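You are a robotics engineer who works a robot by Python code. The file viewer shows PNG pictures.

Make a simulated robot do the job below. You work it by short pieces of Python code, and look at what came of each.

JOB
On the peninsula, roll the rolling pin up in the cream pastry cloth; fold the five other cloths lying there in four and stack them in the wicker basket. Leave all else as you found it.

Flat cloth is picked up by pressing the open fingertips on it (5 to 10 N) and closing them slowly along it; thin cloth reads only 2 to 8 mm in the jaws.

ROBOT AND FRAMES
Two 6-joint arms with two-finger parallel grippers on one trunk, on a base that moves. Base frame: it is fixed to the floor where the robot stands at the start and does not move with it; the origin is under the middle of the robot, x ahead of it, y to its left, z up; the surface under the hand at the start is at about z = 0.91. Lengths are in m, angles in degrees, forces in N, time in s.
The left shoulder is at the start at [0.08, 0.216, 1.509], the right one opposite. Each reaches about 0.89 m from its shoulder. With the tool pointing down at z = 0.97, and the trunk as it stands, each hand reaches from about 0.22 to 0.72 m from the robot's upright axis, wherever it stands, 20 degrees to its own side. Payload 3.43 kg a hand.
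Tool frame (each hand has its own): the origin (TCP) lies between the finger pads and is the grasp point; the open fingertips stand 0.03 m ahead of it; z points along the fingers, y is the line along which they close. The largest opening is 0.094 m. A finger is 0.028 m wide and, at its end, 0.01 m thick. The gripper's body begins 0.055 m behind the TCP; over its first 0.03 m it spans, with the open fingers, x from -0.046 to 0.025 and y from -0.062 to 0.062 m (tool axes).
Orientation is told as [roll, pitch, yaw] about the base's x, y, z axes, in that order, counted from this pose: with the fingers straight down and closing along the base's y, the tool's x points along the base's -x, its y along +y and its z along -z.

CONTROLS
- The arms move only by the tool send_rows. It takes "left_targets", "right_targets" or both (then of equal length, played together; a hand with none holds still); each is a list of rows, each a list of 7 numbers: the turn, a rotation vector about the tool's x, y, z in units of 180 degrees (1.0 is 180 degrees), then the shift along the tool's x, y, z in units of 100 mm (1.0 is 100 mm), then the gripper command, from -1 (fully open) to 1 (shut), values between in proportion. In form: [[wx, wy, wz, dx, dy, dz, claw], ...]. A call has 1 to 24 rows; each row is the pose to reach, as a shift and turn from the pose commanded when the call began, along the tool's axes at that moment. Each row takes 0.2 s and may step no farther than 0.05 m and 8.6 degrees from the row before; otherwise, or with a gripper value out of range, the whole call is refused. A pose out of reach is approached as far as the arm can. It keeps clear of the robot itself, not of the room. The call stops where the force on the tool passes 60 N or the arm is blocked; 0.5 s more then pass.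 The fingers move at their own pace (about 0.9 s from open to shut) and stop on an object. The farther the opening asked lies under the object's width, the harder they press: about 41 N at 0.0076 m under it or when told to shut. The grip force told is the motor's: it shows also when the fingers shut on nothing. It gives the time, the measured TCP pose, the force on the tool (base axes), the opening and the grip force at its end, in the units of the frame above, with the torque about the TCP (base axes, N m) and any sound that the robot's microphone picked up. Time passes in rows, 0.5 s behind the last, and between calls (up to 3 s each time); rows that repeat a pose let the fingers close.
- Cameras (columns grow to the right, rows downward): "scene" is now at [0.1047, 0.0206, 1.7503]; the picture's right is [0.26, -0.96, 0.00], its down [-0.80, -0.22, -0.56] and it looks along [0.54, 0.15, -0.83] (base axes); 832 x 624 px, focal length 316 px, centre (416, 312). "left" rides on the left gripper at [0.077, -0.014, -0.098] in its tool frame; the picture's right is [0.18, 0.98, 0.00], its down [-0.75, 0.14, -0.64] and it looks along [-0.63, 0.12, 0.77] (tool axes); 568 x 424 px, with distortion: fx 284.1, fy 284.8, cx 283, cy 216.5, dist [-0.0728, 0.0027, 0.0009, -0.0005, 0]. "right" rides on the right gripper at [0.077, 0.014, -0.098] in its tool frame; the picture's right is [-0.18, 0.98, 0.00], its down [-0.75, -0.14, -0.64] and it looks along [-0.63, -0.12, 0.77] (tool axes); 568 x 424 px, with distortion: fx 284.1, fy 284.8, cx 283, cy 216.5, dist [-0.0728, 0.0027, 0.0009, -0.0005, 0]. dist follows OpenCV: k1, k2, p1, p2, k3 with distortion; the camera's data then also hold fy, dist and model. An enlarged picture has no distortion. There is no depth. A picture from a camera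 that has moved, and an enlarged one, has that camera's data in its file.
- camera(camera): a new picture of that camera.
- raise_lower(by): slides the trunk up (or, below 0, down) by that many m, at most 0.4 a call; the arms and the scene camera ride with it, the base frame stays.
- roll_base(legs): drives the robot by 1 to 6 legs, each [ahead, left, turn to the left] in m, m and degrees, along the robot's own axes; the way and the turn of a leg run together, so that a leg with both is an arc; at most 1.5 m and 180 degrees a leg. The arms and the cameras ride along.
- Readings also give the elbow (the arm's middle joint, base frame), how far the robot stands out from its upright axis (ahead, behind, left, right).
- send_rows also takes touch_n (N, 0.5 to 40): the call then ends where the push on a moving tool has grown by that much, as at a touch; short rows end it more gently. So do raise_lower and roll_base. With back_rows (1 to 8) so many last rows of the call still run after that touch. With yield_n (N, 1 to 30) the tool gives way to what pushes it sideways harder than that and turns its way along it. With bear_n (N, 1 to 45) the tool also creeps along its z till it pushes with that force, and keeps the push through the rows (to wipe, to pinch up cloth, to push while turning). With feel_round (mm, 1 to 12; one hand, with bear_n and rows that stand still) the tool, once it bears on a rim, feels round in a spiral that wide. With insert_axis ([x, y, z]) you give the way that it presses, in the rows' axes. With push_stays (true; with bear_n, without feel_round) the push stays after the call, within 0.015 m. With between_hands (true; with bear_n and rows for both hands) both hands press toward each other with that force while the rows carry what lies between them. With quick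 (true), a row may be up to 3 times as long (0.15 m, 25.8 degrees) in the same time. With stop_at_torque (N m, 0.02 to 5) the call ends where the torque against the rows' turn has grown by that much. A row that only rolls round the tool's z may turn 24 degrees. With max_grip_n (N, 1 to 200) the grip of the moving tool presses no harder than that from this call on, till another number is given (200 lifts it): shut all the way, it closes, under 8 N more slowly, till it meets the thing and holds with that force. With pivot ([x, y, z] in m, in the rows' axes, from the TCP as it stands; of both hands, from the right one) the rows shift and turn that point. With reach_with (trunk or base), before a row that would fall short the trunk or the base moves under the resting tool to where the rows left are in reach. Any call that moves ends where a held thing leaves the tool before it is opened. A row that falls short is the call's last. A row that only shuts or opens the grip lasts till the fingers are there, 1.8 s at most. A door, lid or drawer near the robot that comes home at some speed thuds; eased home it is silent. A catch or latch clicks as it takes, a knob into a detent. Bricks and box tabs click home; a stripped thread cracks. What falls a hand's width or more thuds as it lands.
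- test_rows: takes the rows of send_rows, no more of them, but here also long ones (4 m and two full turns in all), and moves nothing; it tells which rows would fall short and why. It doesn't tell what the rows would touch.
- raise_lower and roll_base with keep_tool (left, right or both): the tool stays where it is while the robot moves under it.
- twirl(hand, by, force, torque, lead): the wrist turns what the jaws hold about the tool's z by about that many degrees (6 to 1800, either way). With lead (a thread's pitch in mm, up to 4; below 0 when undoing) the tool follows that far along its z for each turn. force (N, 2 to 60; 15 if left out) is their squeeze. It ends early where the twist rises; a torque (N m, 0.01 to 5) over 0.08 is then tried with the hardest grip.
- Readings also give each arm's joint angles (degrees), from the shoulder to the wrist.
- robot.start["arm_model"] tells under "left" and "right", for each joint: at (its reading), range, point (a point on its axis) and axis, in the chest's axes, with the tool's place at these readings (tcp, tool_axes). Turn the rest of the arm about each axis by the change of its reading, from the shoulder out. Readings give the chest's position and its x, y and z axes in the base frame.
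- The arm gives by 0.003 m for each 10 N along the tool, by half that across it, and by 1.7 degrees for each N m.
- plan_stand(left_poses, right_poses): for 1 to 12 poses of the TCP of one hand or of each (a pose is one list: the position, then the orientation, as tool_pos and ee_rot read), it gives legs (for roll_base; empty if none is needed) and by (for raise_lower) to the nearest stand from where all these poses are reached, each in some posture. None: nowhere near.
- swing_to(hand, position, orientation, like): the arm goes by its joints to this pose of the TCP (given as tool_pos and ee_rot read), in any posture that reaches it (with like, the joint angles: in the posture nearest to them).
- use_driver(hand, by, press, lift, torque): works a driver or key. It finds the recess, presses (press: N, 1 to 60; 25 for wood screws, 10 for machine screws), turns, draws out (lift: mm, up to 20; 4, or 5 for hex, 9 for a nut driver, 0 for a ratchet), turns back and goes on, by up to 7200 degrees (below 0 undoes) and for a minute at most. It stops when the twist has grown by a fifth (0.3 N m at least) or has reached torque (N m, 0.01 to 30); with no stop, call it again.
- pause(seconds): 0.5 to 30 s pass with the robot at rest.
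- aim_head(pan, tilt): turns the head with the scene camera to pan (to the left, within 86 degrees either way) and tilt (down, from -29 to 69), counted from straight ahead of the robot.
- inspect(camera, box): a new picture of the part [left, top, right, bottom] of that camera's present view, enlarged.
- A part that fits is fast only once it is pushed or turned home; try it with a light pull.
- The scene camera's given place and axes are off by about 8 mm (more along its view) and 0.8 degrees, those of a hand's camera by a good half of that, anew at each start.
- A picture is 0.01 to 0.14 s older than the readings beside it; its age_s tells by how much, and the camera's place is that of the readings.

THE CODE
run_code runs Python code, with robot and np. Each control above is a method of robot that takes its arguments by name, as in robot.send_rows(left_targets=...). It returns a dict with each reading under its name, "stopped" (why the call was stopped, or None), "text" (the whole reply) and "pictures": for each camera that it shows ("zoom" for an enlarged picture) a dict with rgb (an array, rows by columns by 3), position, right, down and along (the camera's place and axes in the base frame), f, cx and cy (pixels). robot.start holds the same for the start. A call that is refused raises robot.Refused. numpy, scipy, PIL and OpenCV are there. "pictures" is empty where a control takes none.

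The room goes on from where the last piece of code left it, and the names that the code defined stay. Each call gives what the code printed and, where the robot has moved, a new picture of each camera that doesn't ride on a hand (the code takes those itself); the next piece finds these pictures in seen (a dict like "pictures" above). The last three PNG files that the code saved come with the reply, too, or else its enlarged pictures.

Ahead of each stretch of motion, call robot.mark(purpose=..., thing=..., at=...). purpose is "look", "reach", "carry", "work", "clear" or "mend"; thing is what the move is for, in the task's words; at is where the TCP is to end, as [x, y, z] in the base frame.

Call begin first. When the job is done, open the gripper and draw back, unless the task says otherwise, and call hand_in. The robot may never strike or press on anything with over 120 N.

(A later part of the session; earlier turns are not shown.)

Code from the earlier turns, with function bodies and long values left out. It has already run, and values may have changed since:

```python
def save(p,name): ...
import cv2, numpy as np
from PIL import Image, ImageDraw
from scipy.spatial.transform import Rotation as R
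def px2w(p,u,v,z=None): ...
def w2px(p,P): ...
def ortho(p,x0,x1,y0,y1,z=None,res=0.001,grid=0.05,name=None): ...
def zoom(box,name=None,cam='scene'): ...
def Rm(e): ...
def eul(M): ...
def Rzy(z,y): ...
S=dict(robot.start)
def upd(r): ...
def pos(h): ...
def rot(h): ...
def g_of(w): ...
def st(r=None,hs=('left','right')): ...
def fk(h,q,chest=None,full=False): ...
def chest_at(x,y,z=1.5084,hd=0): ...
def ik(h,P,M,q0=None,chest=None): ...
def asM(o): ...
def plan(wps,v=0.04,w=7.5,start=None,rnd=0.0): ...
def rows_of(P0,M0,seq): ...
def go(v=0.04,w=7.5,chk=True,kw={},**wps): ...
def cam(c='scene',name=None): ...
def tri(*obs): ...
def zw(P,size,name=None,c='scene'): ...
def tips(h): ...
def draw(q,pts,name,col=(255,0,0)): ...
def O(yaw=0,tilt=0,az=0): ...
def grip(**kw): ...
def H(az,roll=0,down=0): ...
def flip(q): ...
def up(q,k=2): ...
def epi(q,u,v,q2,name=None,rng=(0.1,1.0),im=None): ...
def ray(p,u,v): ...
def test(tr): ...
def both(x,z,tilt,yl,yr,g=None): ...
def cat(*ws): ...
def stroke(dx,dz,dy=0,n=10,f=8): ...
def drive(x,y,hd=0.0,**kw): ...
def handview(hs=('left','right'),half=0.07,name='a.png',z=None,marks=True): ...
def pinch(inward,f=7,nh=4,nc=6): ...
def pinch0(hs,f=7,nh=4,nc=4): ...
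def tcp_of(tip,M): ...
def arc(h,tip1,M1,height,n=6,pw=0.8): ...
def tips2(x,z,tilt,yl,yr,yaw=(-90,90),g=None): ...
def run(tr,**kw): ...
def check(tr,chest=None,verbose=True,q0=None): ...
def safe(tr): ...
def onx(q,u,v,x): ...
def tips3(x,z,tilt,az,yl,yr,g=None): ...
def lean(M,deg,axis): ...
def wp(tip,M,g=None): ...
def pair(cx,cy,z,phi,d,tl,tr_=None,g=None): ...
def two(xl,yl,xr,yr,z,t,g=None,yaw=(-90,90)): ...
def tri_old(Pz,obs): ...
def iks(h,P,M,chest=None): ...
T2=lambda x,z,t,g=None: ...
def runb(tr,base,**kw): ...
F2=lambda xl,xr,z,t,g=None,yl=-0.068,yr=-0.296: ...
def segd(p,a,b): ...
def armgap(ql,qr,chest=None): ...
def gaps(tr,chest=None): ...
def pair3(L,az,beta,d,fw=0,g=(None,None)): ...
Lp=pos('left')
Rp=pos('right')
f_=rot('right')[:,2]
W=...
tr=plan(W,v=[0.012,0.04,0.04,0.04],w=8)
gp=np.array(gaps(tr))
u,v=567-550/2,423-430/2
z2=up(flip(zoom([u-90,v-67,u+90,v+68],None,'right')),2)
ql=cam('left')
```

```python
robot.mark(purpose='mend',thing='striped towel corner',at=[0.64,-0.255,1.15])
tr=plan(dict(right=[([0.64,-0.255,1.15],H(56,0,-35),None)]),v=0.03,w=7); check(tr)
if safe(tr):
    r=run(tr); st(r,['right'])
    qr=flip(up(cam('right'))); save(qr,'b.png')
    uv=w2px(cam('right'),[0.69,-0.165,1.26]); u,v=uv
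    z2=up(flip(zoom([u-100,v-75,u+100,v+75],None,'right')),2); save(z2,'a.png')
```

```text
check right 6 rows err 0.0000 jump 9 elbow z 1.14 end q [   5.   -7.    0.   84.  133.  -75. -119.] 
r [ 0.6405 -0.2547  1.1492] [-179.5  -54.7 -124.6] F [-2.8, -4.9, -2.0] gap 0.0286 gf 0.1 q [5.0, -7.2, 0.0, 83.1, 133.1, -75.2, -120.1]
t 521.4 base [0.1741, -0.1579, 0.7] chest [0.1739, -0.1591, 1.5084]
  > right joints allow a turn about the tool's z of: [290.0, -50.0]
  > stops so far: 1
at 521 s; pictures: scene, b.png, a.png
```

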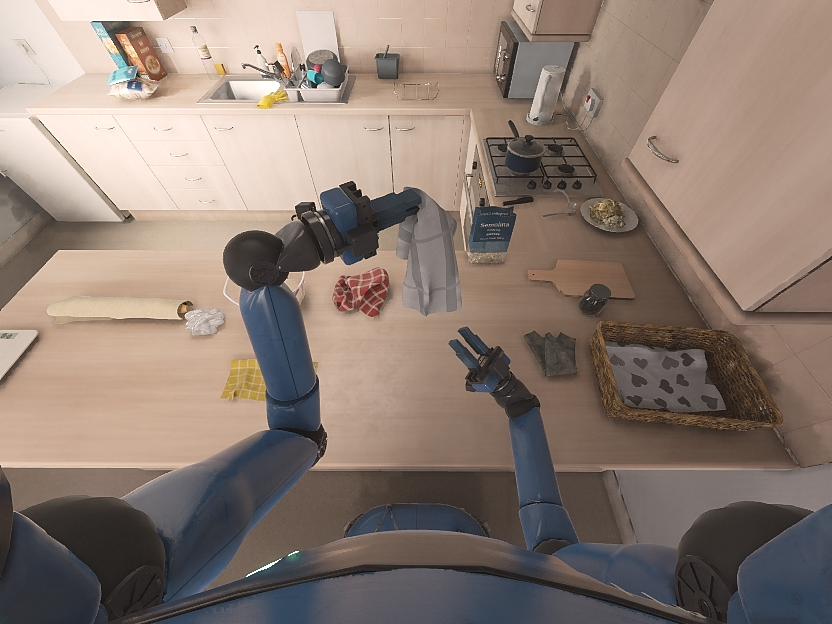

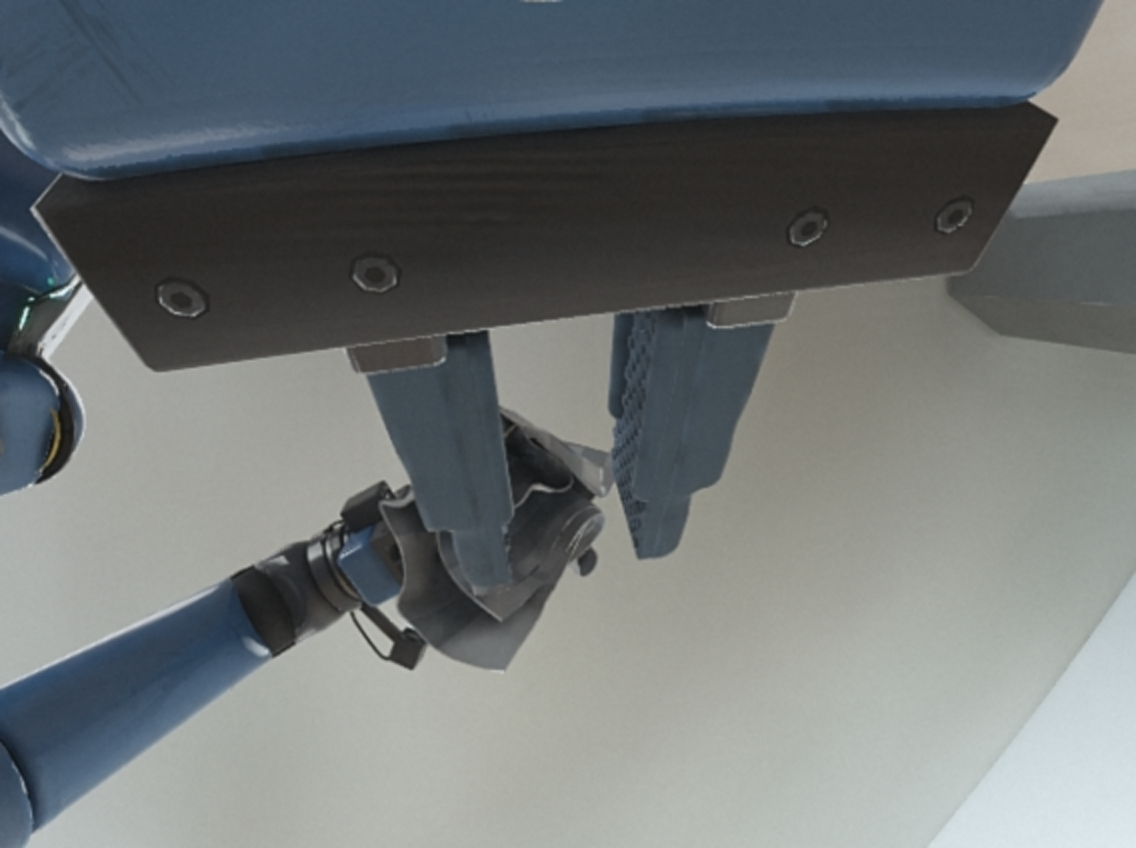

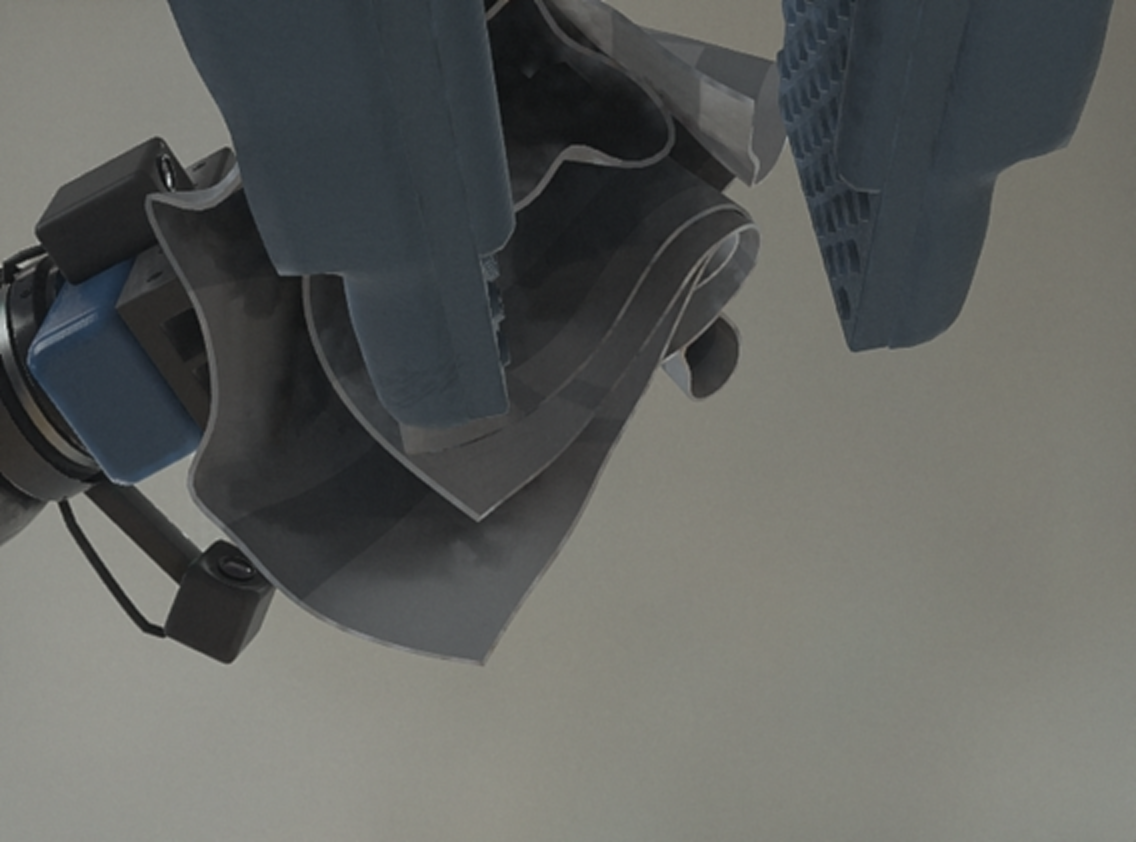

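```python
def moved(q,h,P0,M0):
    # the same camera picture's geometry at an earlier tool pose
    P1,M1=pos(h),rot(h); A=M0@M1.T; d_=dict(q)
    d_['position']=A@(np.array(q['position'])-P1)+P0
    for k in ('right','down','along'): d_[k]=A@np.array(q[k])
    return d_
qo=moved(qr,'right',np.array([0.5853,-0.3306,1.1513]),Rm([-0.1,-89.6,62.1]))
Ca,e=tri((qo,535,540),(z2,483,663)); print('outer corner',Ca,e)
Cb,e=tri((qo,531,507),(z2,478,519)); print('inner corner',Cb,e)
print('thin line on long edge',tri((qo,565,465),(z2,618,440)))
for u,v in [(483,663),(400,645),(300,608),(230,540),(192,490),(210,380),(150,200)]:
    print((u,v),px2w(z2,u,v,Ca[2]).round(3))
print('right turn',tri((qo,607,416),(z2,752,184)))
```

```text
outer corner [ 0.6918 -0.1257  1.2434] [0.0008, 0.0008]
inner corner [ 0.6843 -0.1404  1.258 ] [0.0006, 0.0006]
thin line on long edge (array([ 0.7121, -0.1468,  1.2905]), [0.0005, 0.0005])
(483, 663) [ 0.692 -0.126  1.243]
(400, 645) [ 0.679 -0.124  1.243]
(300, 608) [ 0.661 -0.125  1.243]
(230, 540) [ 0.647 -0.132  1.243]
(192, 490) [ 0.638 -0.137  1.243]
(210, 380) [ 0.633 -0.155  1.243]
(150, 200) [ 0.614 -0.178  1.243]
right turn (array([ 0.7087, -0.2056,  1.285 ]), [0.0001, 0.0001])
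at 521 s; pictures: none, as the robot has not moved
```

```python
def Rz(a): return R.from_euler('z',a,degrees=True).as_matrix()
a_=np.array([0.0203,-0.0211,0.0471]); a_/=np.linalg.norm(a_)
# hem direction: in the camera plane through the hem pixels, square to the long edge
o,r1=ray(z2,483,663); o,r2=ray(z2,350,632); n_=np.cross(r1,r2); hem=np.cross(n_,a_); hem/=np.linalg.norm(hem)
if hem[0]>0: hem=-hem
nrm=np.cross(a_,hem); print(a_,hem,nrm,'inner offset',(Cb-Ca)@nrm,(Cb-Ca)@a_,(Cb-Ca)@hem)
L0=pos('left').copy()
for th,Lt in [(100,[0.72,-0.12,1.49]),(90,[0.70,-0.18,1.49]),(110,[0.72,-0.10,1.49])]:
    Cn=np.array(Lt)+Rz(th)@(Ca-L0)
    for sg in (1,-1):
        zt=Rz(th)@a_; xt=-sg*Rz(th)@hem; M=np.c_[xt,np.cross(zt,xt),zt]
        sols=iks('right',Cn,M); ql,e=ik('left',np.array(Lt),H(-55+th,-90,0),[-35,25,0,130,-70,-85,-80])
        print(th,sg,Cn.round(3),[s.round() for s in sols],ql.round(),round(e,4),[round(armgap(ql,s),3) for s in sols])
```

```text
[ 0.366  -0.3805  0.8493] [-0.715   0.4692  0.5183] [-0.5957 -0.7969 -0.1003] inner offset 0.014776139714137949 0.015238239493410773 0.0060568278762780725
100 1 [ 0.724 -0.108  1.264] [array([-23.,  15.,   0.,  67., -16.,  70.,  43.]), array([ -23.,   15.,    0.,   67.,  164.,  -70., -137.])] [-46.  38.   0. 109. -90. -90. -56.] 0.0 [np.float64(0.195), np.float64(0.195)]
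100 -1 [ 0.724 -0.108  1.264] [array([ -23.,   15.,    0.,   67.,  -16.,   70., -137.]), array([-23.,  15.,   0.,  67., 164., -70.,  43.])] [-46.  38.   0. 109. -90. -90. -56.] 0.0 [np.float64(0.195), np.float64(0.195)]
90 1 [ 0.706 -0.169  1.264] [array([-18.,   7.,   0.,  79., -14.,  66.,  38.])] [-53.  38.   0. 109. -87. -88. -57.] 0.0 [np.float64(0.209)]
90 -1 [ 0.706 -0.169  1.264] [array([ -18.,    7.,    0.,   79.,  -14.,   66., -142.])] [-53.  38.   0. 109. -87. -88. -57.] 0.0 [np.float64(0.209)]
110 1 [ 0.722 -0.088  1.264] [array([-23.,  18.,   0.,  62., -20.,  74.,  52.]), array([ -23.,   18.,    0.,   63.,  160.,  -74., -128.])] [-44.  40.   0. 103. -96. -95. -54.] 0.0 [np.float64(0.19), np.float64(0.19)]
110 -1 [ 0.722 -0.088  1.264] [array([ -23.,   18.,    0.,   62.,  -20.,   74., -128.]), array([-23.,  18.,   0.,  63., 160., -74.,  52.])] [-44.  40.   0. 103. -96. -95. -54.] 0.0 [np.float64(0.189), np.float64(0.19)]
at 521 s; pictures: none, as the robot has not moved
```

```python
th=105; Lt=np.array([0.72,-0.12,1.49]); Cn=Lt+Rz(th)@(Ca-L0)
an=Rz(th)@a_; hn=Rz(th)@hem
zt=np.cos(np.radians(6))*an-np.sin(np.radians(6))*hn; xt=-(hn-(hn@zt)*zt); xt/=np.linalg.norm(xt); Mg=np.c_[xt,np.cross(zt,xt),zt]
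print(Cn,zt)
robot.mark(purpose='mend',thing='striped towel corner',at=Cn.round(3).tolist())
Mh=R.from_rotvec(R.from_matrix(Mg@rot('right').T).as_rotvec()*0.5).as_matrix()@rot('right')
W=dict(left=[([0.715,-0.12,1.48],H(-15,-90,0),None),([0.73,-0.12,1.49],H(20,-90,0),None),(Lt,H(-55+th,-90,0),None)],
       right=[([0.66,-0.21,1.165],Mh,None),(Cn-zt*0.095,Mg,g_of(0.024)),(Cn-zt*0.09,Mg,g_of(0.024))])
tr=plan(W,v=0.03,w=7.5); check(tr); gp=np.array(gaps(tr)); print(gp)
if safe(tr) and gp.min()>0.11:
    r=run(tr); st(r)
    qr=flip(up(cam('right'))); save(qr,'b.png')
    u,v=w2px(cam('right'),Cn)
    z2=up(flip(zoom([u-100,v-75,u+100,v+75],None,'right')),2); save(z2,'a.png')
```

```text
[ 0.7227 -0.108   1.2637] [0.2993 0.5344 0.7904]
check left 15 rows err 0.0000 jump 12 elbow z 1.18 end q [-46.  40.   0. 104. -94. -93. -54.] 
check right 15 rows err 0.0000 jump 3 elbow z 1.14 end q [ -15.   10.    0.   63.  154.  -79. -127.] 
[0.403 0.392 0.379 0.366 0.352 0.339 0.326 0.315 0.295 0.277 0.26  0.251
 0.244 0.24  0.238]
l [ 0.7193 -0.1204  1.4901] [ 89.6  -0.3 -40. ] F [1.3, -4.3, 1.2] gap 0.0031 gf 41.2 q [-45.8, 40.0, 0.0, 104.5, -93.6, -93.1, -54.2]
r [ 0.6947 -0.1563  1.1935] [ 172.4  -37.1 -107.1] F [-2.1, -7.6, -1.8] gap 0.0256 gf 0.0 q [-15.0, 9.6, 0.0, 63.9, 154.2, -78.7, -127.0]
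t 525.0 base [0.1741, -0.158, 0.7] chest [0.1731, -0.1595, 1.5084]
  > left joints allow a turn about the tool's z of: [110.0, -220.0]
  > right joints allow a turn about the tool's z of: [300.0, -40.0]
  > stops so far: 1
at 528 s; pictures: scene, b.png, a.png
```

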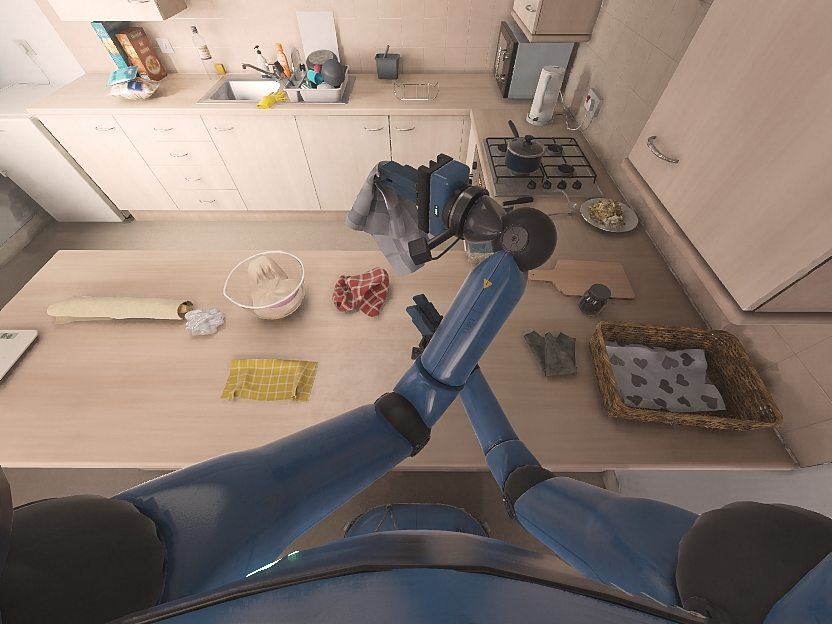

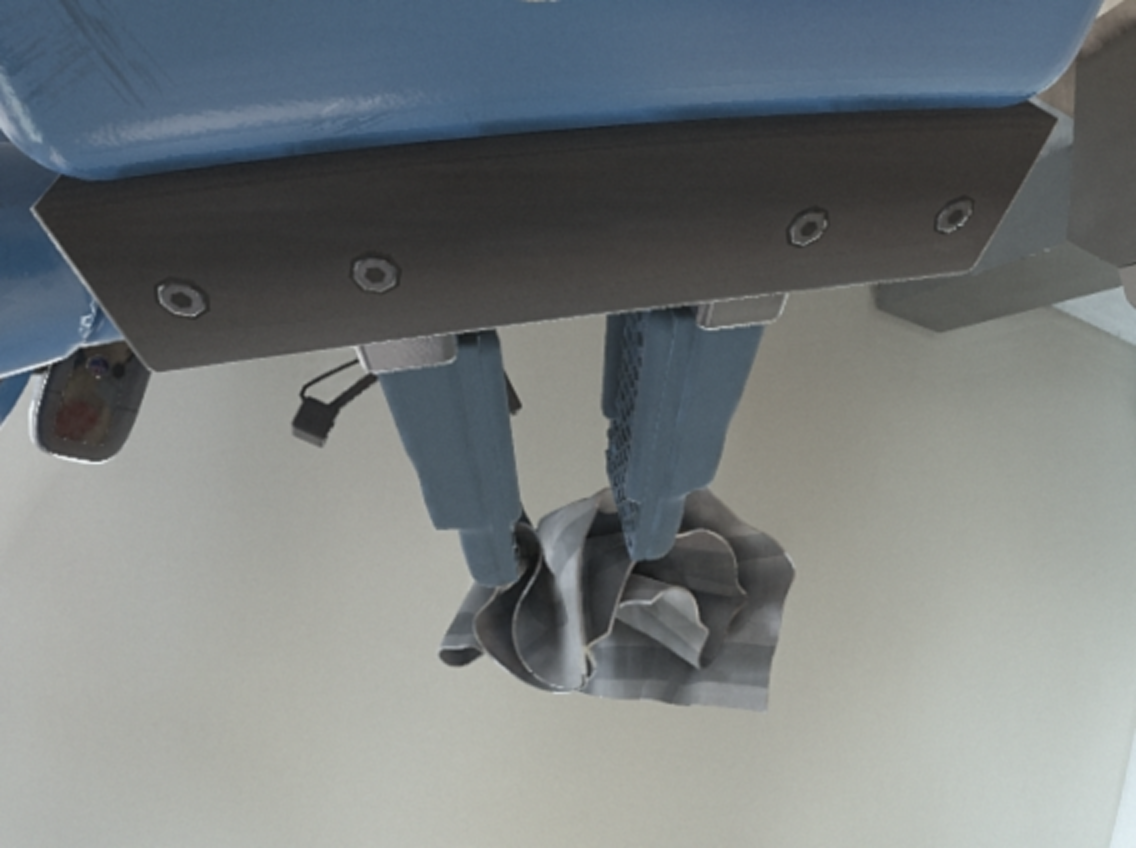

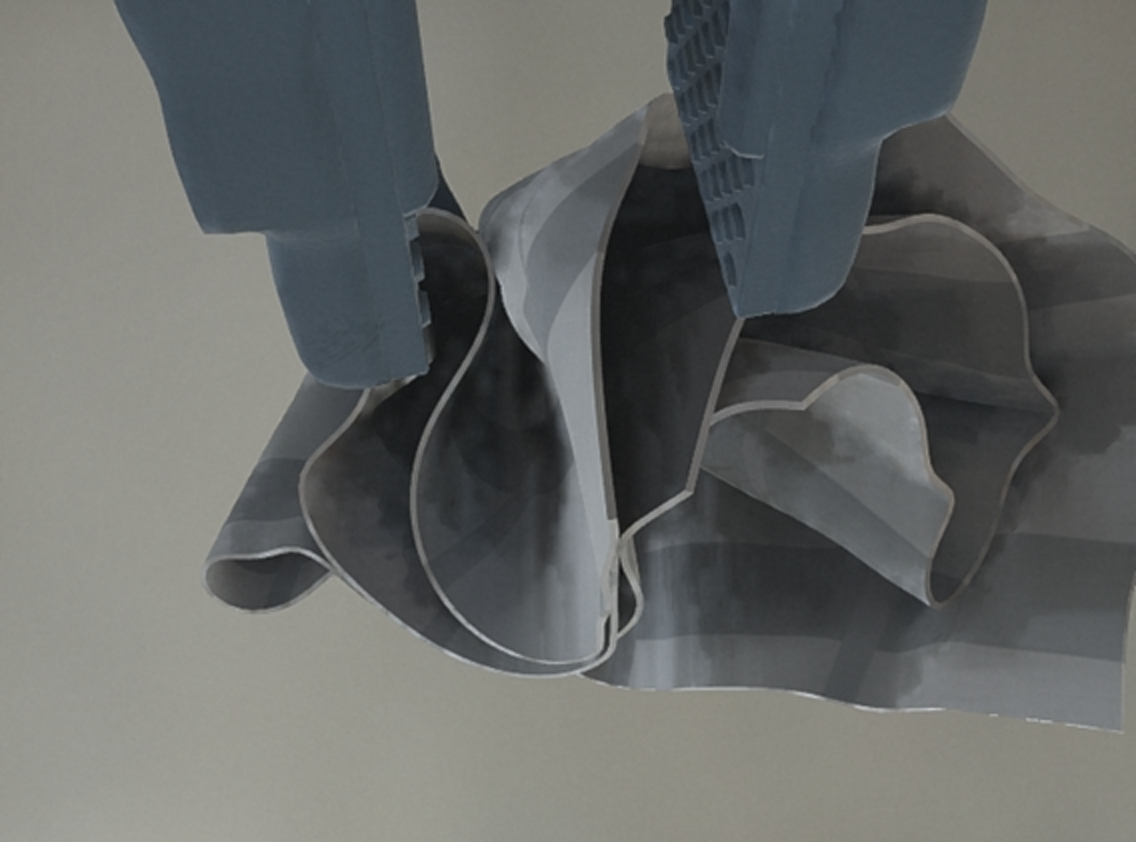

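```python
z1=zw(Cn+[0,0,0.03],0.2,None)
im=epi(z2,612,521,z1,'a.png',(0.15,0.27))
for u,v in [(612,521),(603,420),(598,300),(620,200),(690,492),(715,400),(740,320)]:
    X=px2w(z2,u,v,1.264); print((u,v),X.round(3),(rot('right').T@(X-pos('right'))).round(4))
```

```text
(612, 521) [ 0.733 -0.095  1.264] [ 0.0131 -0.005   0.0999]
(603, 420) [ 0.729 -0.107  1.264] [ 0.0031 -0.0057  0.0923]
(598, 300) [ 0.725 -0.121  1.264] [-0.009  -0.0073  0.0833]
(620, 200) [ 0.724 -0.134  1.264] [-0.0188 -0.012   0.0764]
(690, 492) [ 0.742 -0.1    1.264] [ 0.0114 -0.0155  0.0999]
(715, 400) [ 0.743 -0.112  1.264] [ 0.0025 -0.0206  0.0938]
(740, 320) [ 0.744 -0.123  1.264] [-0.0053 -0.0255  0.0885]
at 529 s; pictures: a.png
```

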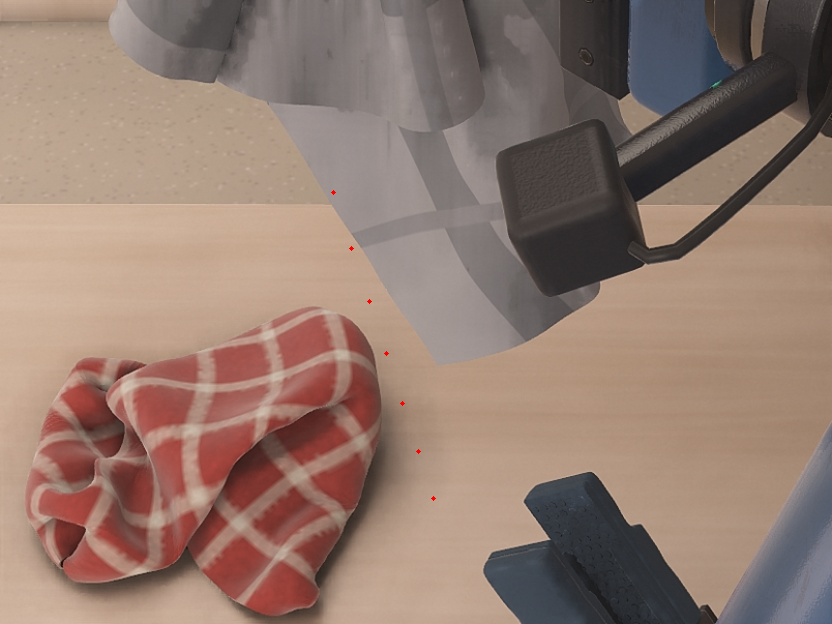

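```python
X=px2w(z2,608,500,1.264); u,v=w2px(cam('right'),X)
z3=up(flip(zoom([u-48,v-36,u+48,v+36],None,'right')),2); im=epi(z1,438,364,z3,'a.png',(0.6,0.72))
print(tri((z1,438,364),(z2,612,521)))
```

```text
(array([ 0.7322, -0.1043,  1.2576]), [0.0078, 0.0078])
at 529 s; pictures: a.png
```

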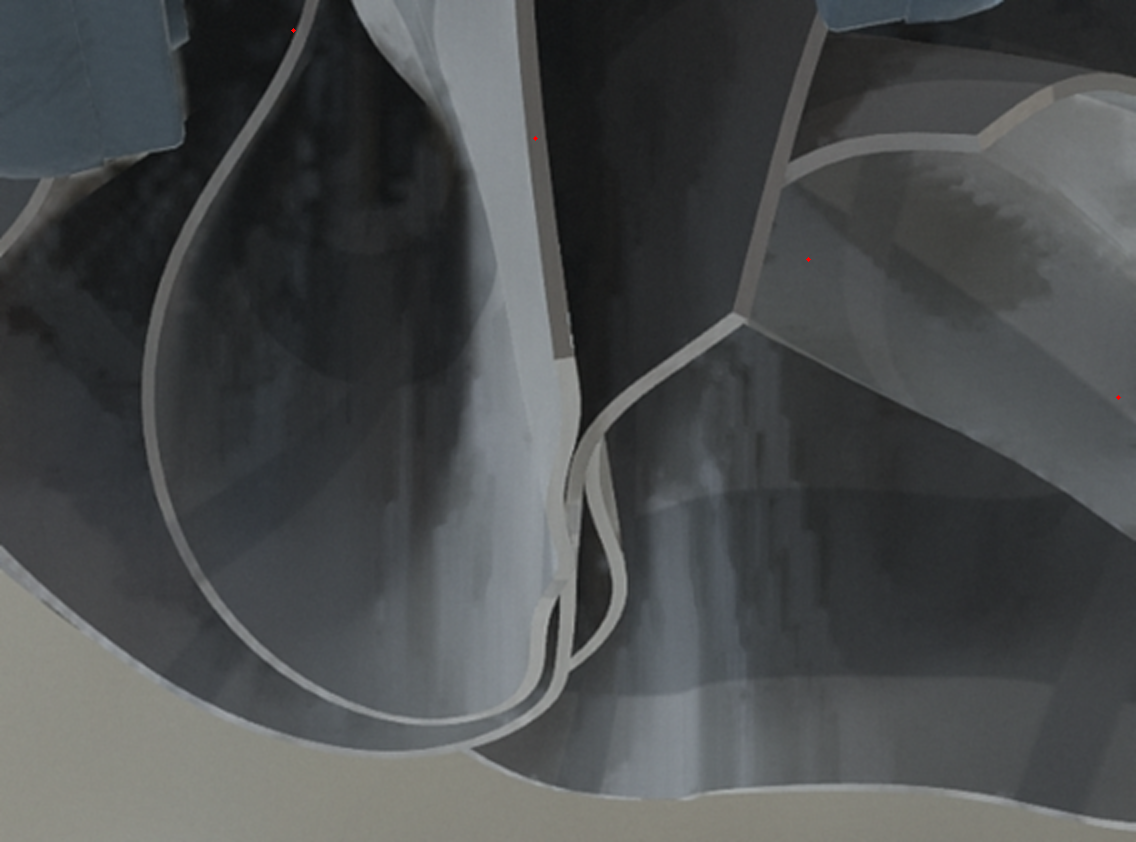

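```python
X=px2w(z3,563,357,1.261); Mr=rot('right'); loc=Mr.T@(X-pos('right')); print(loc)
T=pos('right')+Mr@np.array([loc[0]-0.012,loc[1]+0.009,loc[2]-0.005])
r=go(right=[(T-Mr[:,2]*0.05,Mr,None),(T,Mr,None)],v=0.02); st(r,['right'])
u,v=w2px(cam('right'),T+Mr[:,2]*0.025)
z2=up(flip(zoom([u-100,v-75,u+100,v+75],None,'right')),2); save(z2,'a.png')
z1=zw(T+[0,0,0.015],0.13,'b.png')
```

```text
[ 0.0096 -0.0052  0.0934]
r [ 0.7177 -0.1088  1.2654] [ 172.4  -37.1 -107.1] F [-3.1, -6.9, -1.1] gap 0.0256 gf 0.1 q [-20.3, 12.3, 0.0, 73.7, 154.9, -65.2, -126.2]
t 530.1 base [0.174, -0.158, 0.7] chest [0.1736, -0.159, 1.5084]
  > right joints allow a turn about the tool's z of: [290.0, -40.0]
  > stops so far: 1
at 530 s; pictures: scene, a.png, b.png
```

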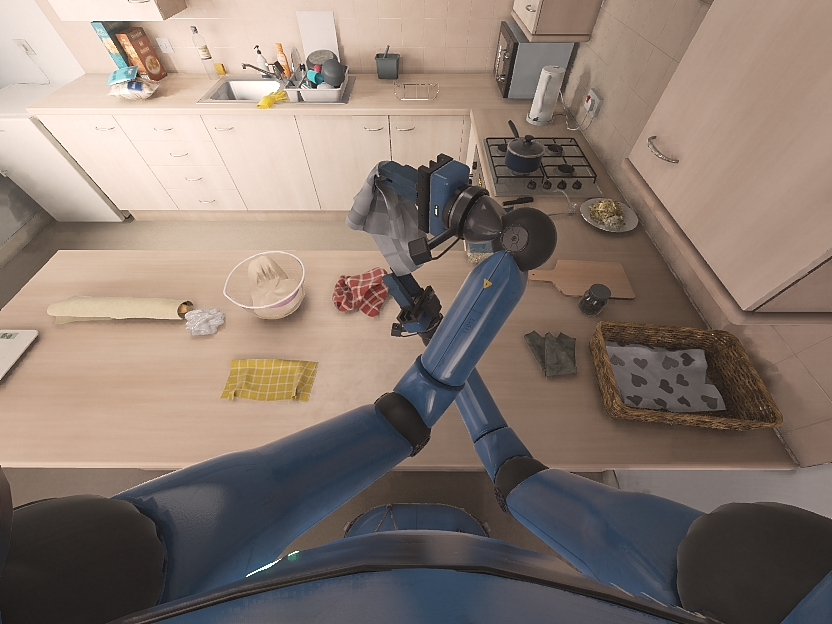

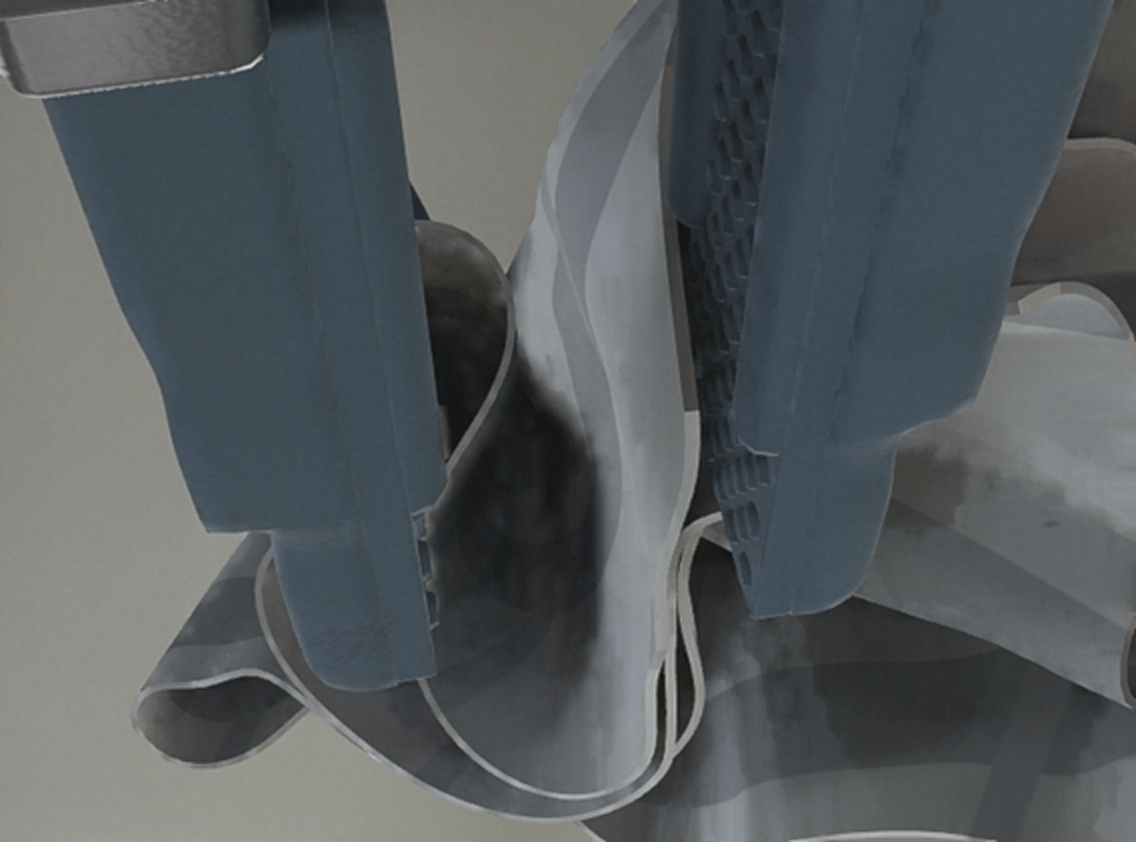

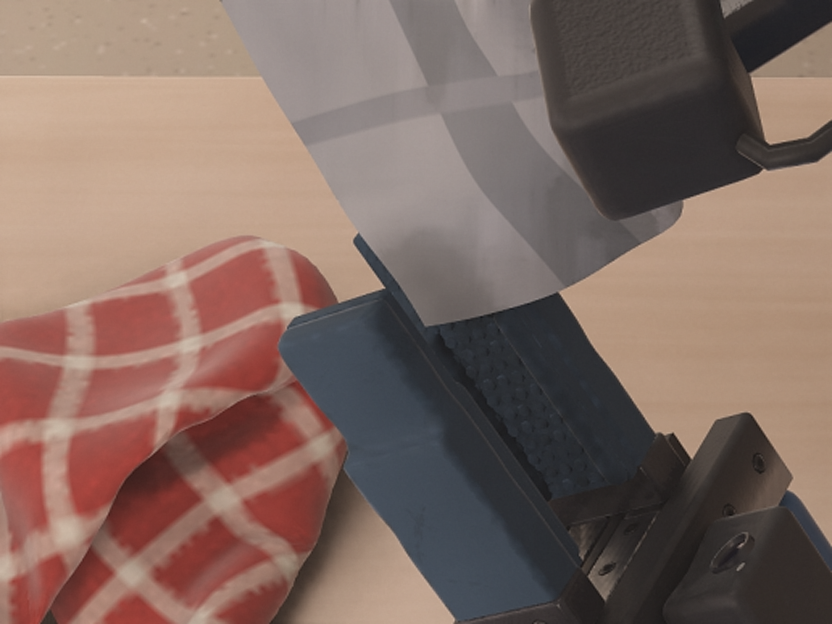

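```python
r=grip(right=1.0,kw=dict(max_grip_n=40)); st(r,['right'])
robot.mark(purpose='mend',thing='striped towel',at=[0.68,-0.19,1.53])
W=dict(left=[([0.735,-0.07,1.46],H(10,-90,5),None),([0.725,-0.03,1.39],H(-25,-80,12),None),([0.69,-0.03,1.32],H(-48,-55,18),None),([0.675,-0.02,1.30],H(-54,-40,18),g_of(0.035)),([0.63,0.02,1.27],H(-58,-20,14),g_of(0.04)),([0.575,0.04,1.25],H(-62,0,10),g_of(0.04))],
       right=[([0.71,-0.16,1.275],H(60,10,-35),None),([0.695,-0.22,1.34],H(58,35,-12),None),([0.685,-0.235,1.43],H(56,70,0),None),([0.68,-0.225,1.48],H(55,90,0),None),([0.68,-0.21,1.52],H(55,90,0),None),([0.68,-0.19,1.53],H(55,90,0),None)])
tr=plan(W,v=0.04,w=8); check(tr); gp=np.array(gaps(tr)); print(gp)
print([round(float(np.linalg.norm(a[0]+a[1][:,2]*.03-b[0]-b[1][:,2]*.03)),2) for a,b in zip(tr['left'],tr['right'])])
if S['right_grip_force']>20 and safe(tr) and gp.min()>0.11:
    r=run(tr); st(r)
    z1=zw([0.69,-0.17,1.32],0.42,'a.png'); ql=flip(up(cam('left'))); save(ql,'b.png')
```

```text
r [ 0.7177 -0.1094  1.2647] [ 172.3  -37.1 -107.1] F [-2.3, -7.8, 0.5] gap 0.002 gf 40.9 q [-20.2, 12.3, 0.0, 73.6, 154.9, -65.3, -126.2]
t 531.0 base [0.174, -0.1579, 0.7] chest [0.1735, -0.1595, 1.5084]
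  > left_mean force: [0.87, -5.2, 1.99]
  > right_mean force: [-2.5, -7.19, 0.42]
  > right joints allow a turn about the tool's z of: [290.0, -40.0]
  > stops so far: 1
check left 25 rows err 0.0000 jump 14 elbow z 1.14 end q [  34.   -7.    0.  130.   85. -101.  -58.] 
check right 25 rows err 0.0000 jump 10 elbow z 1.15 end q [ -2.  32.   0. 140.  52. -85. -97.] 
[0.214 0.227 0.244 0.254 0.263 0.273 0.267 0.266 0.273 0.284 0.301 0.302
 0.307 0.314 0.325 0.339 0.347 0.356 0.367 0.387 0.408 0.431 0.441 0.451
 0.462]
[0.2, 0.19, 0.19, 0.19, 0.19, 0.19, 0.17, 0.16, 0.16, 0.16, 0.16, 0.16, 0.16, 0.17, 0.18, 0.2, 0.21, 0.23, 0.25, 0.27, 0.29, 0.32, 0.33, 0.34, 0.35]
l [0.5741 0.0406 1.251 ] [  0.1 -80.  -61.8] F [4.1, -0.3, 0.6] gap 0.0401 gf 0.1 q [34.1, -6.9, 0.0, 130.0, 85.2, -101.1, -58.0]
r [ 0.6794 -0.1895  1.5303] [-90.1   0.2 145. ] F [-2.5, -3.1, -3.3] gap 0.0018 gf 41.3 q [-2.0, 32.0, 0.0, 139.9, 52.3, -84.9, -96.5]
t 538.4 base [0.174, -0.1579, 0.7] chest [0.1737, -0.1594, 1.5084]
  > left joints allow a turn about the tool's z of: [110.0, -230.0]
  > right joints allow a turn about the tool's z of: [260.0, -70.0]
  > stops so far: 1
at 541 s; pictures: scene, a.png, b.png
```

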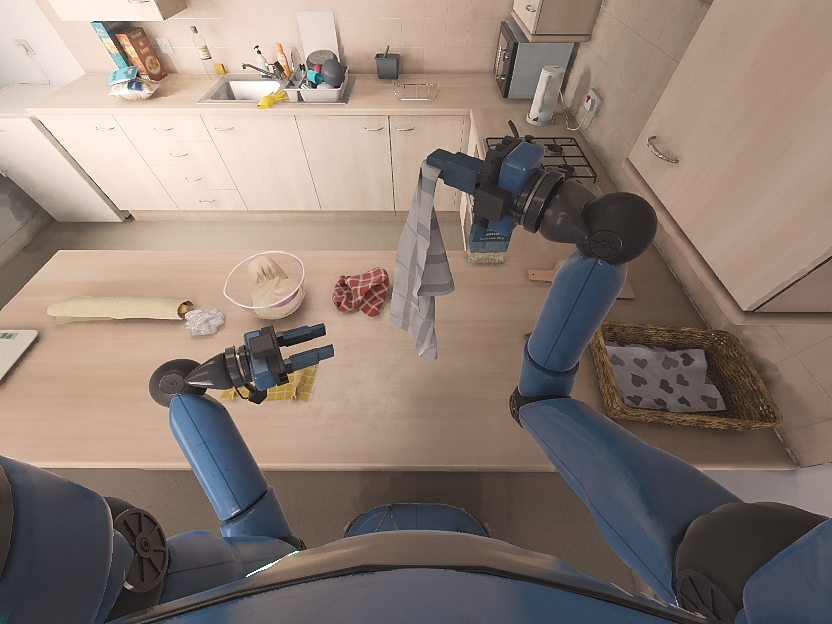

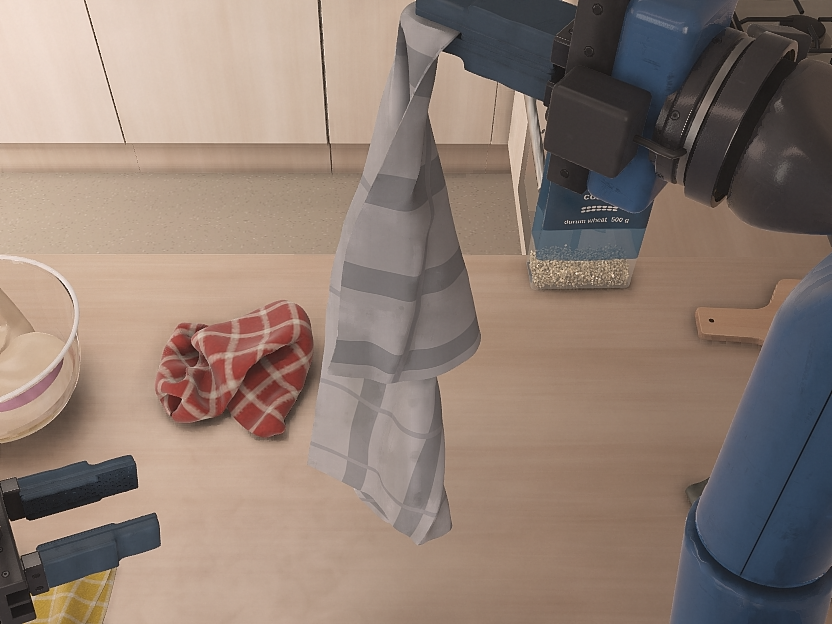

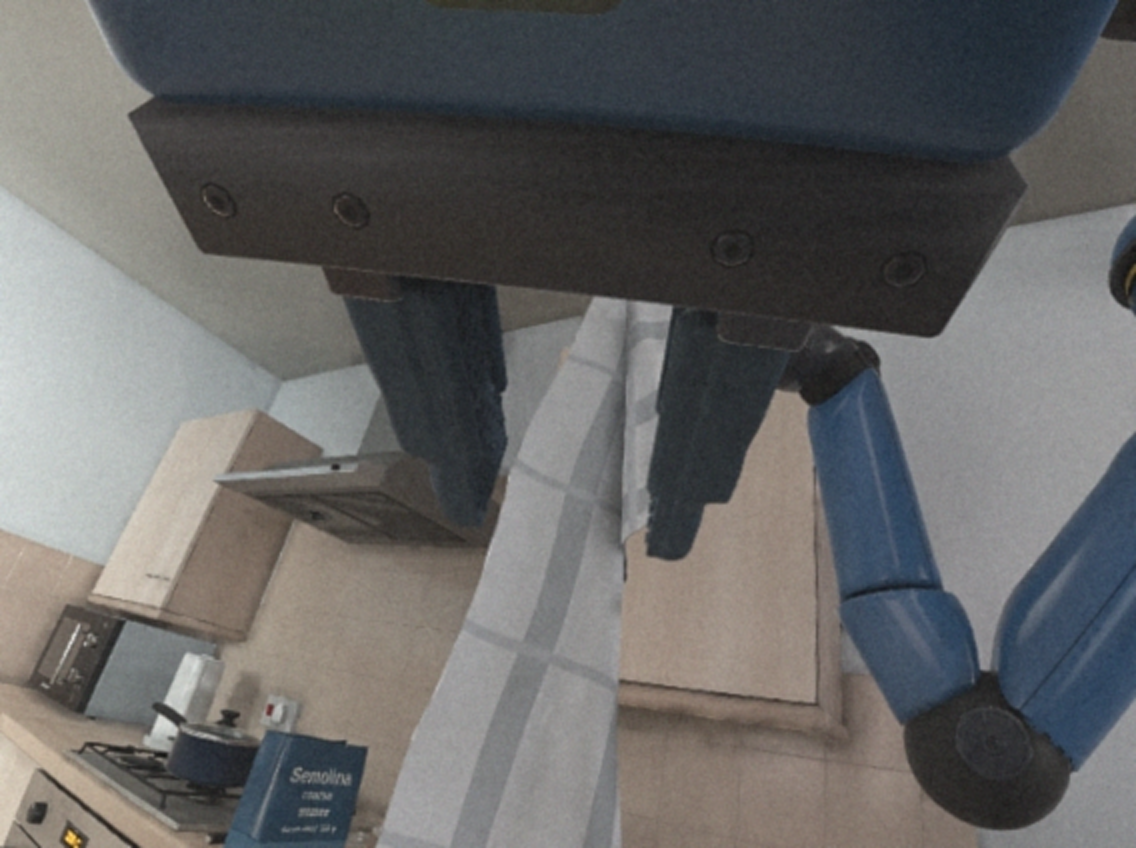

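```python
z1=zoom([385,255,465,315],'a.png')
u,v=567-620/2,423-500/2
z2=up(flip(zoom([u-70,v-52,u+70,v+53],None,'left')),2); save(z2,'b.png')
```

```text
at 545 s; pictures: a.png, b.png
```

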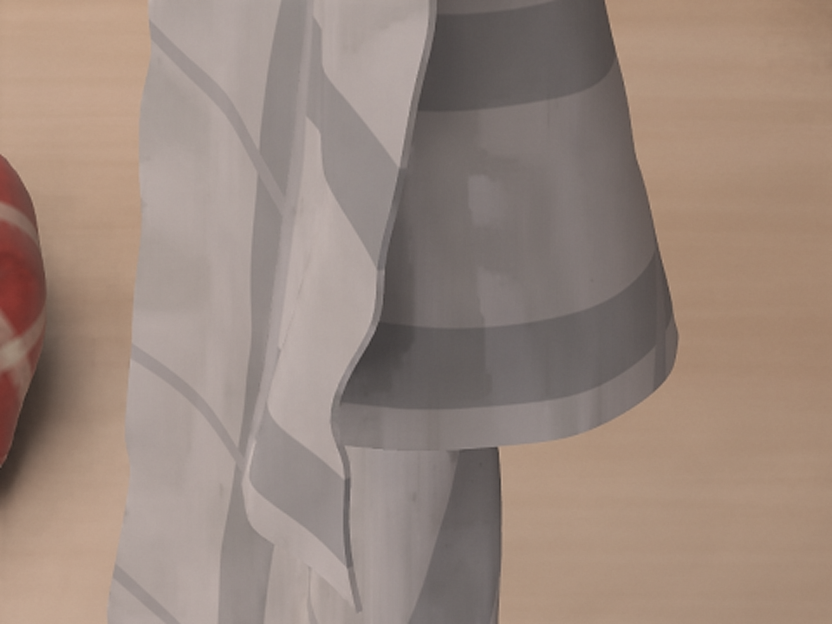

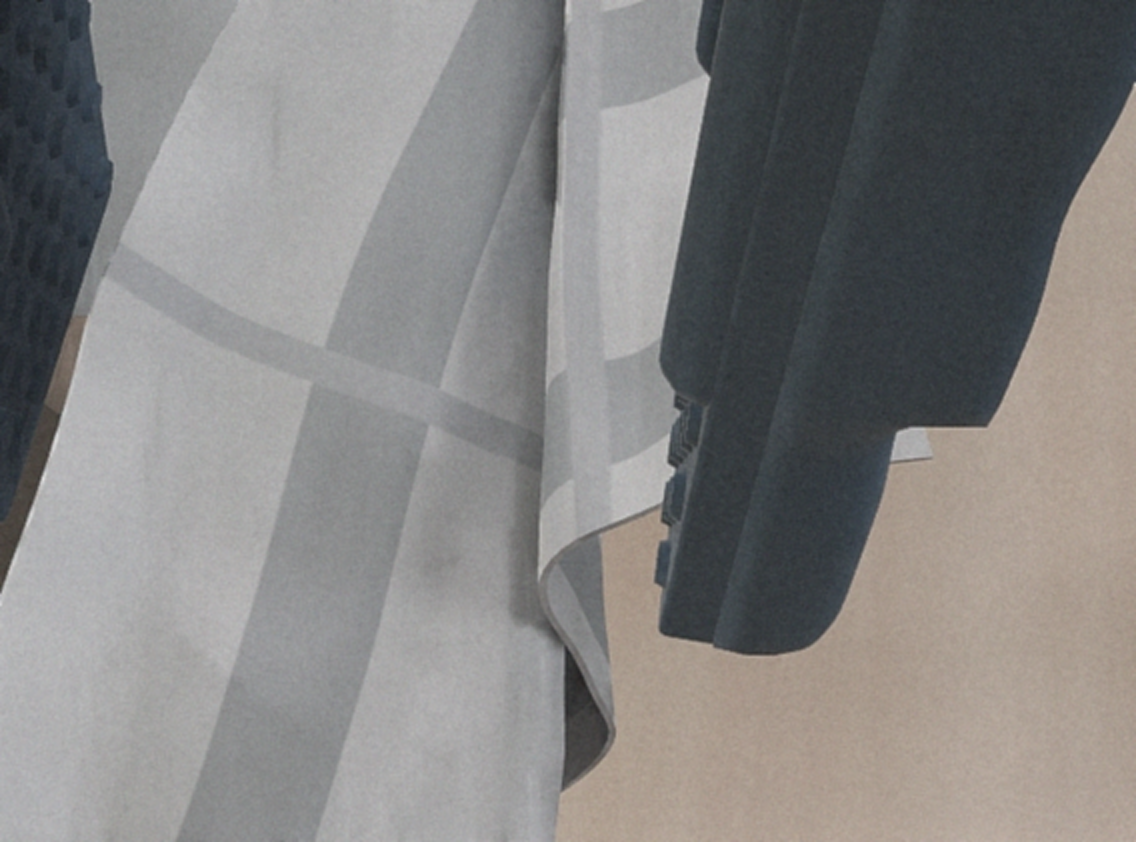

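```python
B,e=tri((z1,359,611),(z2,932,457)); print(B,e)
B5,e=tri((z1,250,520),(z2,585,538)); print('thin line on long edge',B5,e)
B6,e=tri((z1,322,130),(z2,603,108)); print('stripe2',B6,e)
d_=B5-B; print(np.degrees(np.arctan2(d_[1],d_[0])),d_)
z1=zoom([385,262,465,322],'a.png')
z2=up(flip(zoom([u-70,v-52,u+70,v+53],None,'left')),2); save(z2,'b.png')
```

```text
[ 0.604  -0.1556  1.3111] [0.0031, 0.0031]
thin line on long edge [ 0.6419 -0.1342  1.2895] [0.0058, 0.0058]
stripe2 [ 0.6585 -0.1476  1.3684] [0.0035, 0.0035]
29.543609496631447 [ 0.0378  0.0214 -0.0216]
at 547 s; pictures: a.png, b.png
```

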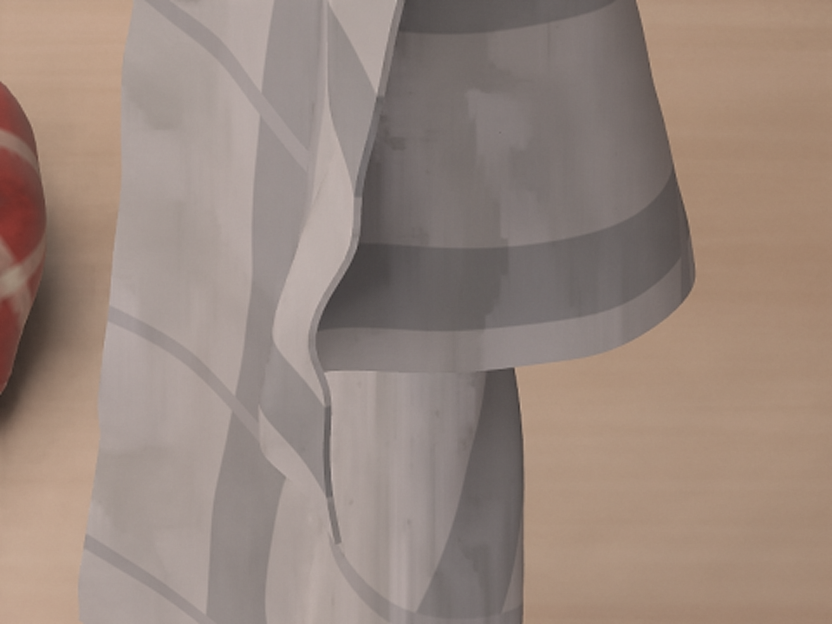

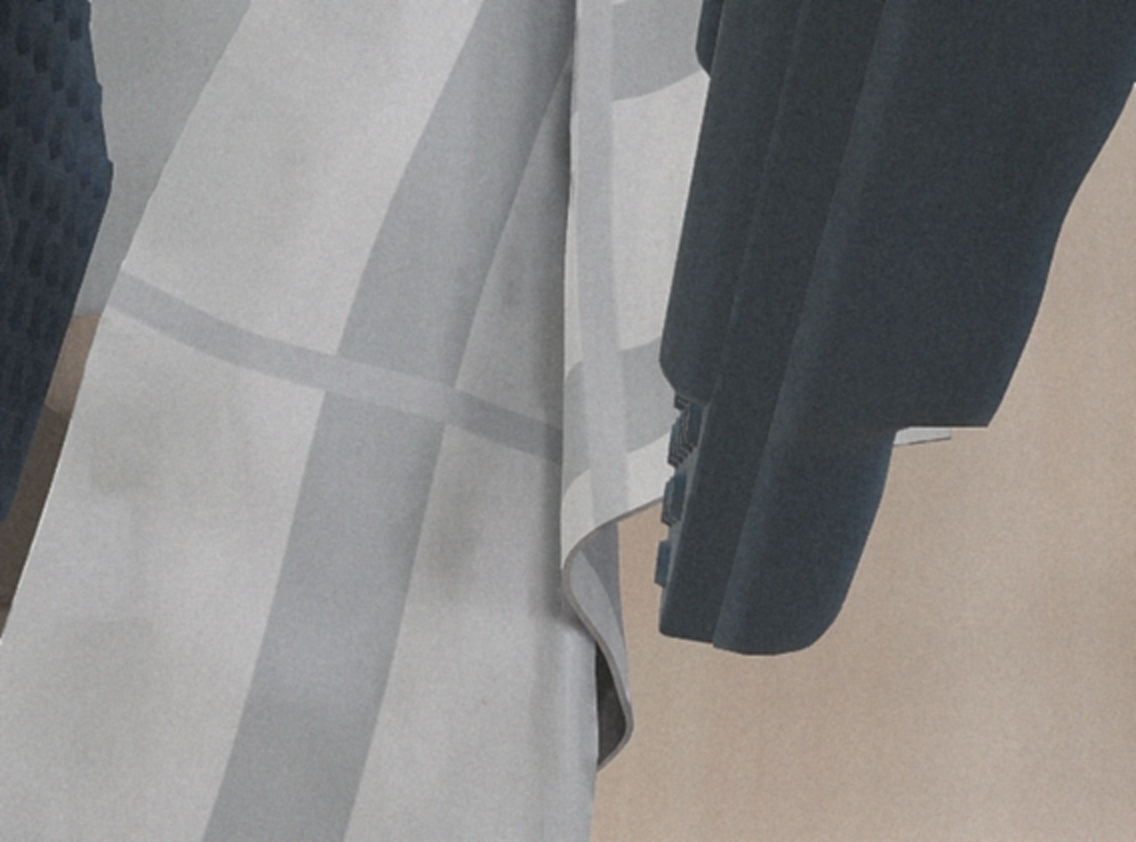

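```python
Rt=np.array([0.725,-0.21,1.53]); Cn=Rt+Rz(-55)@(B-pos('right')); print(Cn)
robot.mark(purpose='mend',thing='striped towel corner',at=Cn.round(3).tolist())
Ml=H(-35,0,18)
W=dict(right=[([0.71,-0.20,1.53],H(25,90,0),None),(Rt,H(0,90,0),None)],
       left=[([0.605,-0.005,1.305],H(-48,0,14),g_of(0.034)),(Cn-Ml[:,2]*0.09,Ml,g_of(0.03))])
tr=plan(W,v=0.025,w=5.5); check(tr); gp=np.array(gaps(tr)); print(gp.min())
if safe(tr) and gp.min()>0.11:
    r=run(tr); st(r)
    z1=zw(Cn+[0,0,0.02],0.2,'a.png')
    u,v=w2px(cam('left'),Cn)
    z2=up(flip(zoom([u-100,v-75,u+100,v+75],None,'left')),2); save(z2,'b.png')
```

```text
[ 0.7095 -0.1288  1.3108]
check right 11 rows err 0.0000 jump 8 elbow z 1.22 end q [-31.  32.   0. 139. -32. -83. -85.] 
check left 11 rows err 0.0111 jump 8 elbow z 1.14 end q [ -6.   1.   0. 147.  30. -80. -16.] (10, array([ -6.,   1.,   0., 147.,  30., -80., -16.]))
0.22
check left 11 rows err 0.0111 jump 8 elbow z 1.14 end q [ -6.   1.   0. 147.  30. -80. -16.] (10, array([ -6.,   1.,   0., 147.,  30., -80., -16.]))
at 547 s; pictures: none, as the robot has not moved
```

```python
Rt=np.array([0.735,-0.215,1.52]); Cn=Rt+Rz(-63)@(B-pos('right')); print(Cn)
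robot.mark(purpose='mend',thing='striped towel corner',at=Cn.round(3).tolist())
Ml=H(-43,0,17)
W=dict(right=[([0.715,-0.20,1.525],H(22,90,0),None),(Rt,H(-8,90,0),None)],
       left=[([0.615,-0.01,1.295],H(-52,0,14),g_of(0.034)),(Cn-Ml[:,2]*0.088,Ml,g_of(0.03))])
tr=plan(W,v=0.025,w=5.5); check(tr); gp=np.array(gaps(tr)); print(gp.min())
if safe(tr) and gp.min()>0.11:
    r=run(tr); st(r)
    z1=zw(Cn+[0,0,0.02],0.2,'a.png')
    u,v=w2px(cam('left'),Cn)
    z2=up(flip(zoom([u-100,v-75,u+100,v+75],None,'left')),2); save(z2,'b.png')
```

```text
[ 0.731  -0.1325  1.3008]
check right 13 rows err 0.0000 jump 8 elbow z 1.21 end q [-33.  32.   0. 135. -43. -80. -81.] 
check left 13 rows err 0.0000 jump 4 elbow z 1.14 end q [ -1.   4.   0. 140.  42. -80. -24.] 
0.227
l [ 0.6702 -0.0752  1.326 ] [ -0.4 -72.7 -42.9] F [3.1, 0.0, 0.3] gap 0.0302 gf 0.0 q [-0.8, 4.3, 0.0, 140.4, 41.7, -80.9, -23.7]
r [ 0.7352 -0.215   1.5203] [-89.8   0.1  82.2] F [-0.8, -4.7, -0.2] gap 0.0018 gf 41.1 q [-33.2, 31.9, 0.0, 134.9, -42.8, -80.4, -81.1]
t 550.2 base [0.174, -0.158, 0.7] chest [0.174, -0.1592, 1.5084]
  > left joints allow a turn about the tool's z of: [140.0, -190.0]
  > right joints allow a turn about the tool's z of: [250.0, -90.0]
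  > stops so far: 1
at 553 s; pictures: scene, a.png, b.png
```

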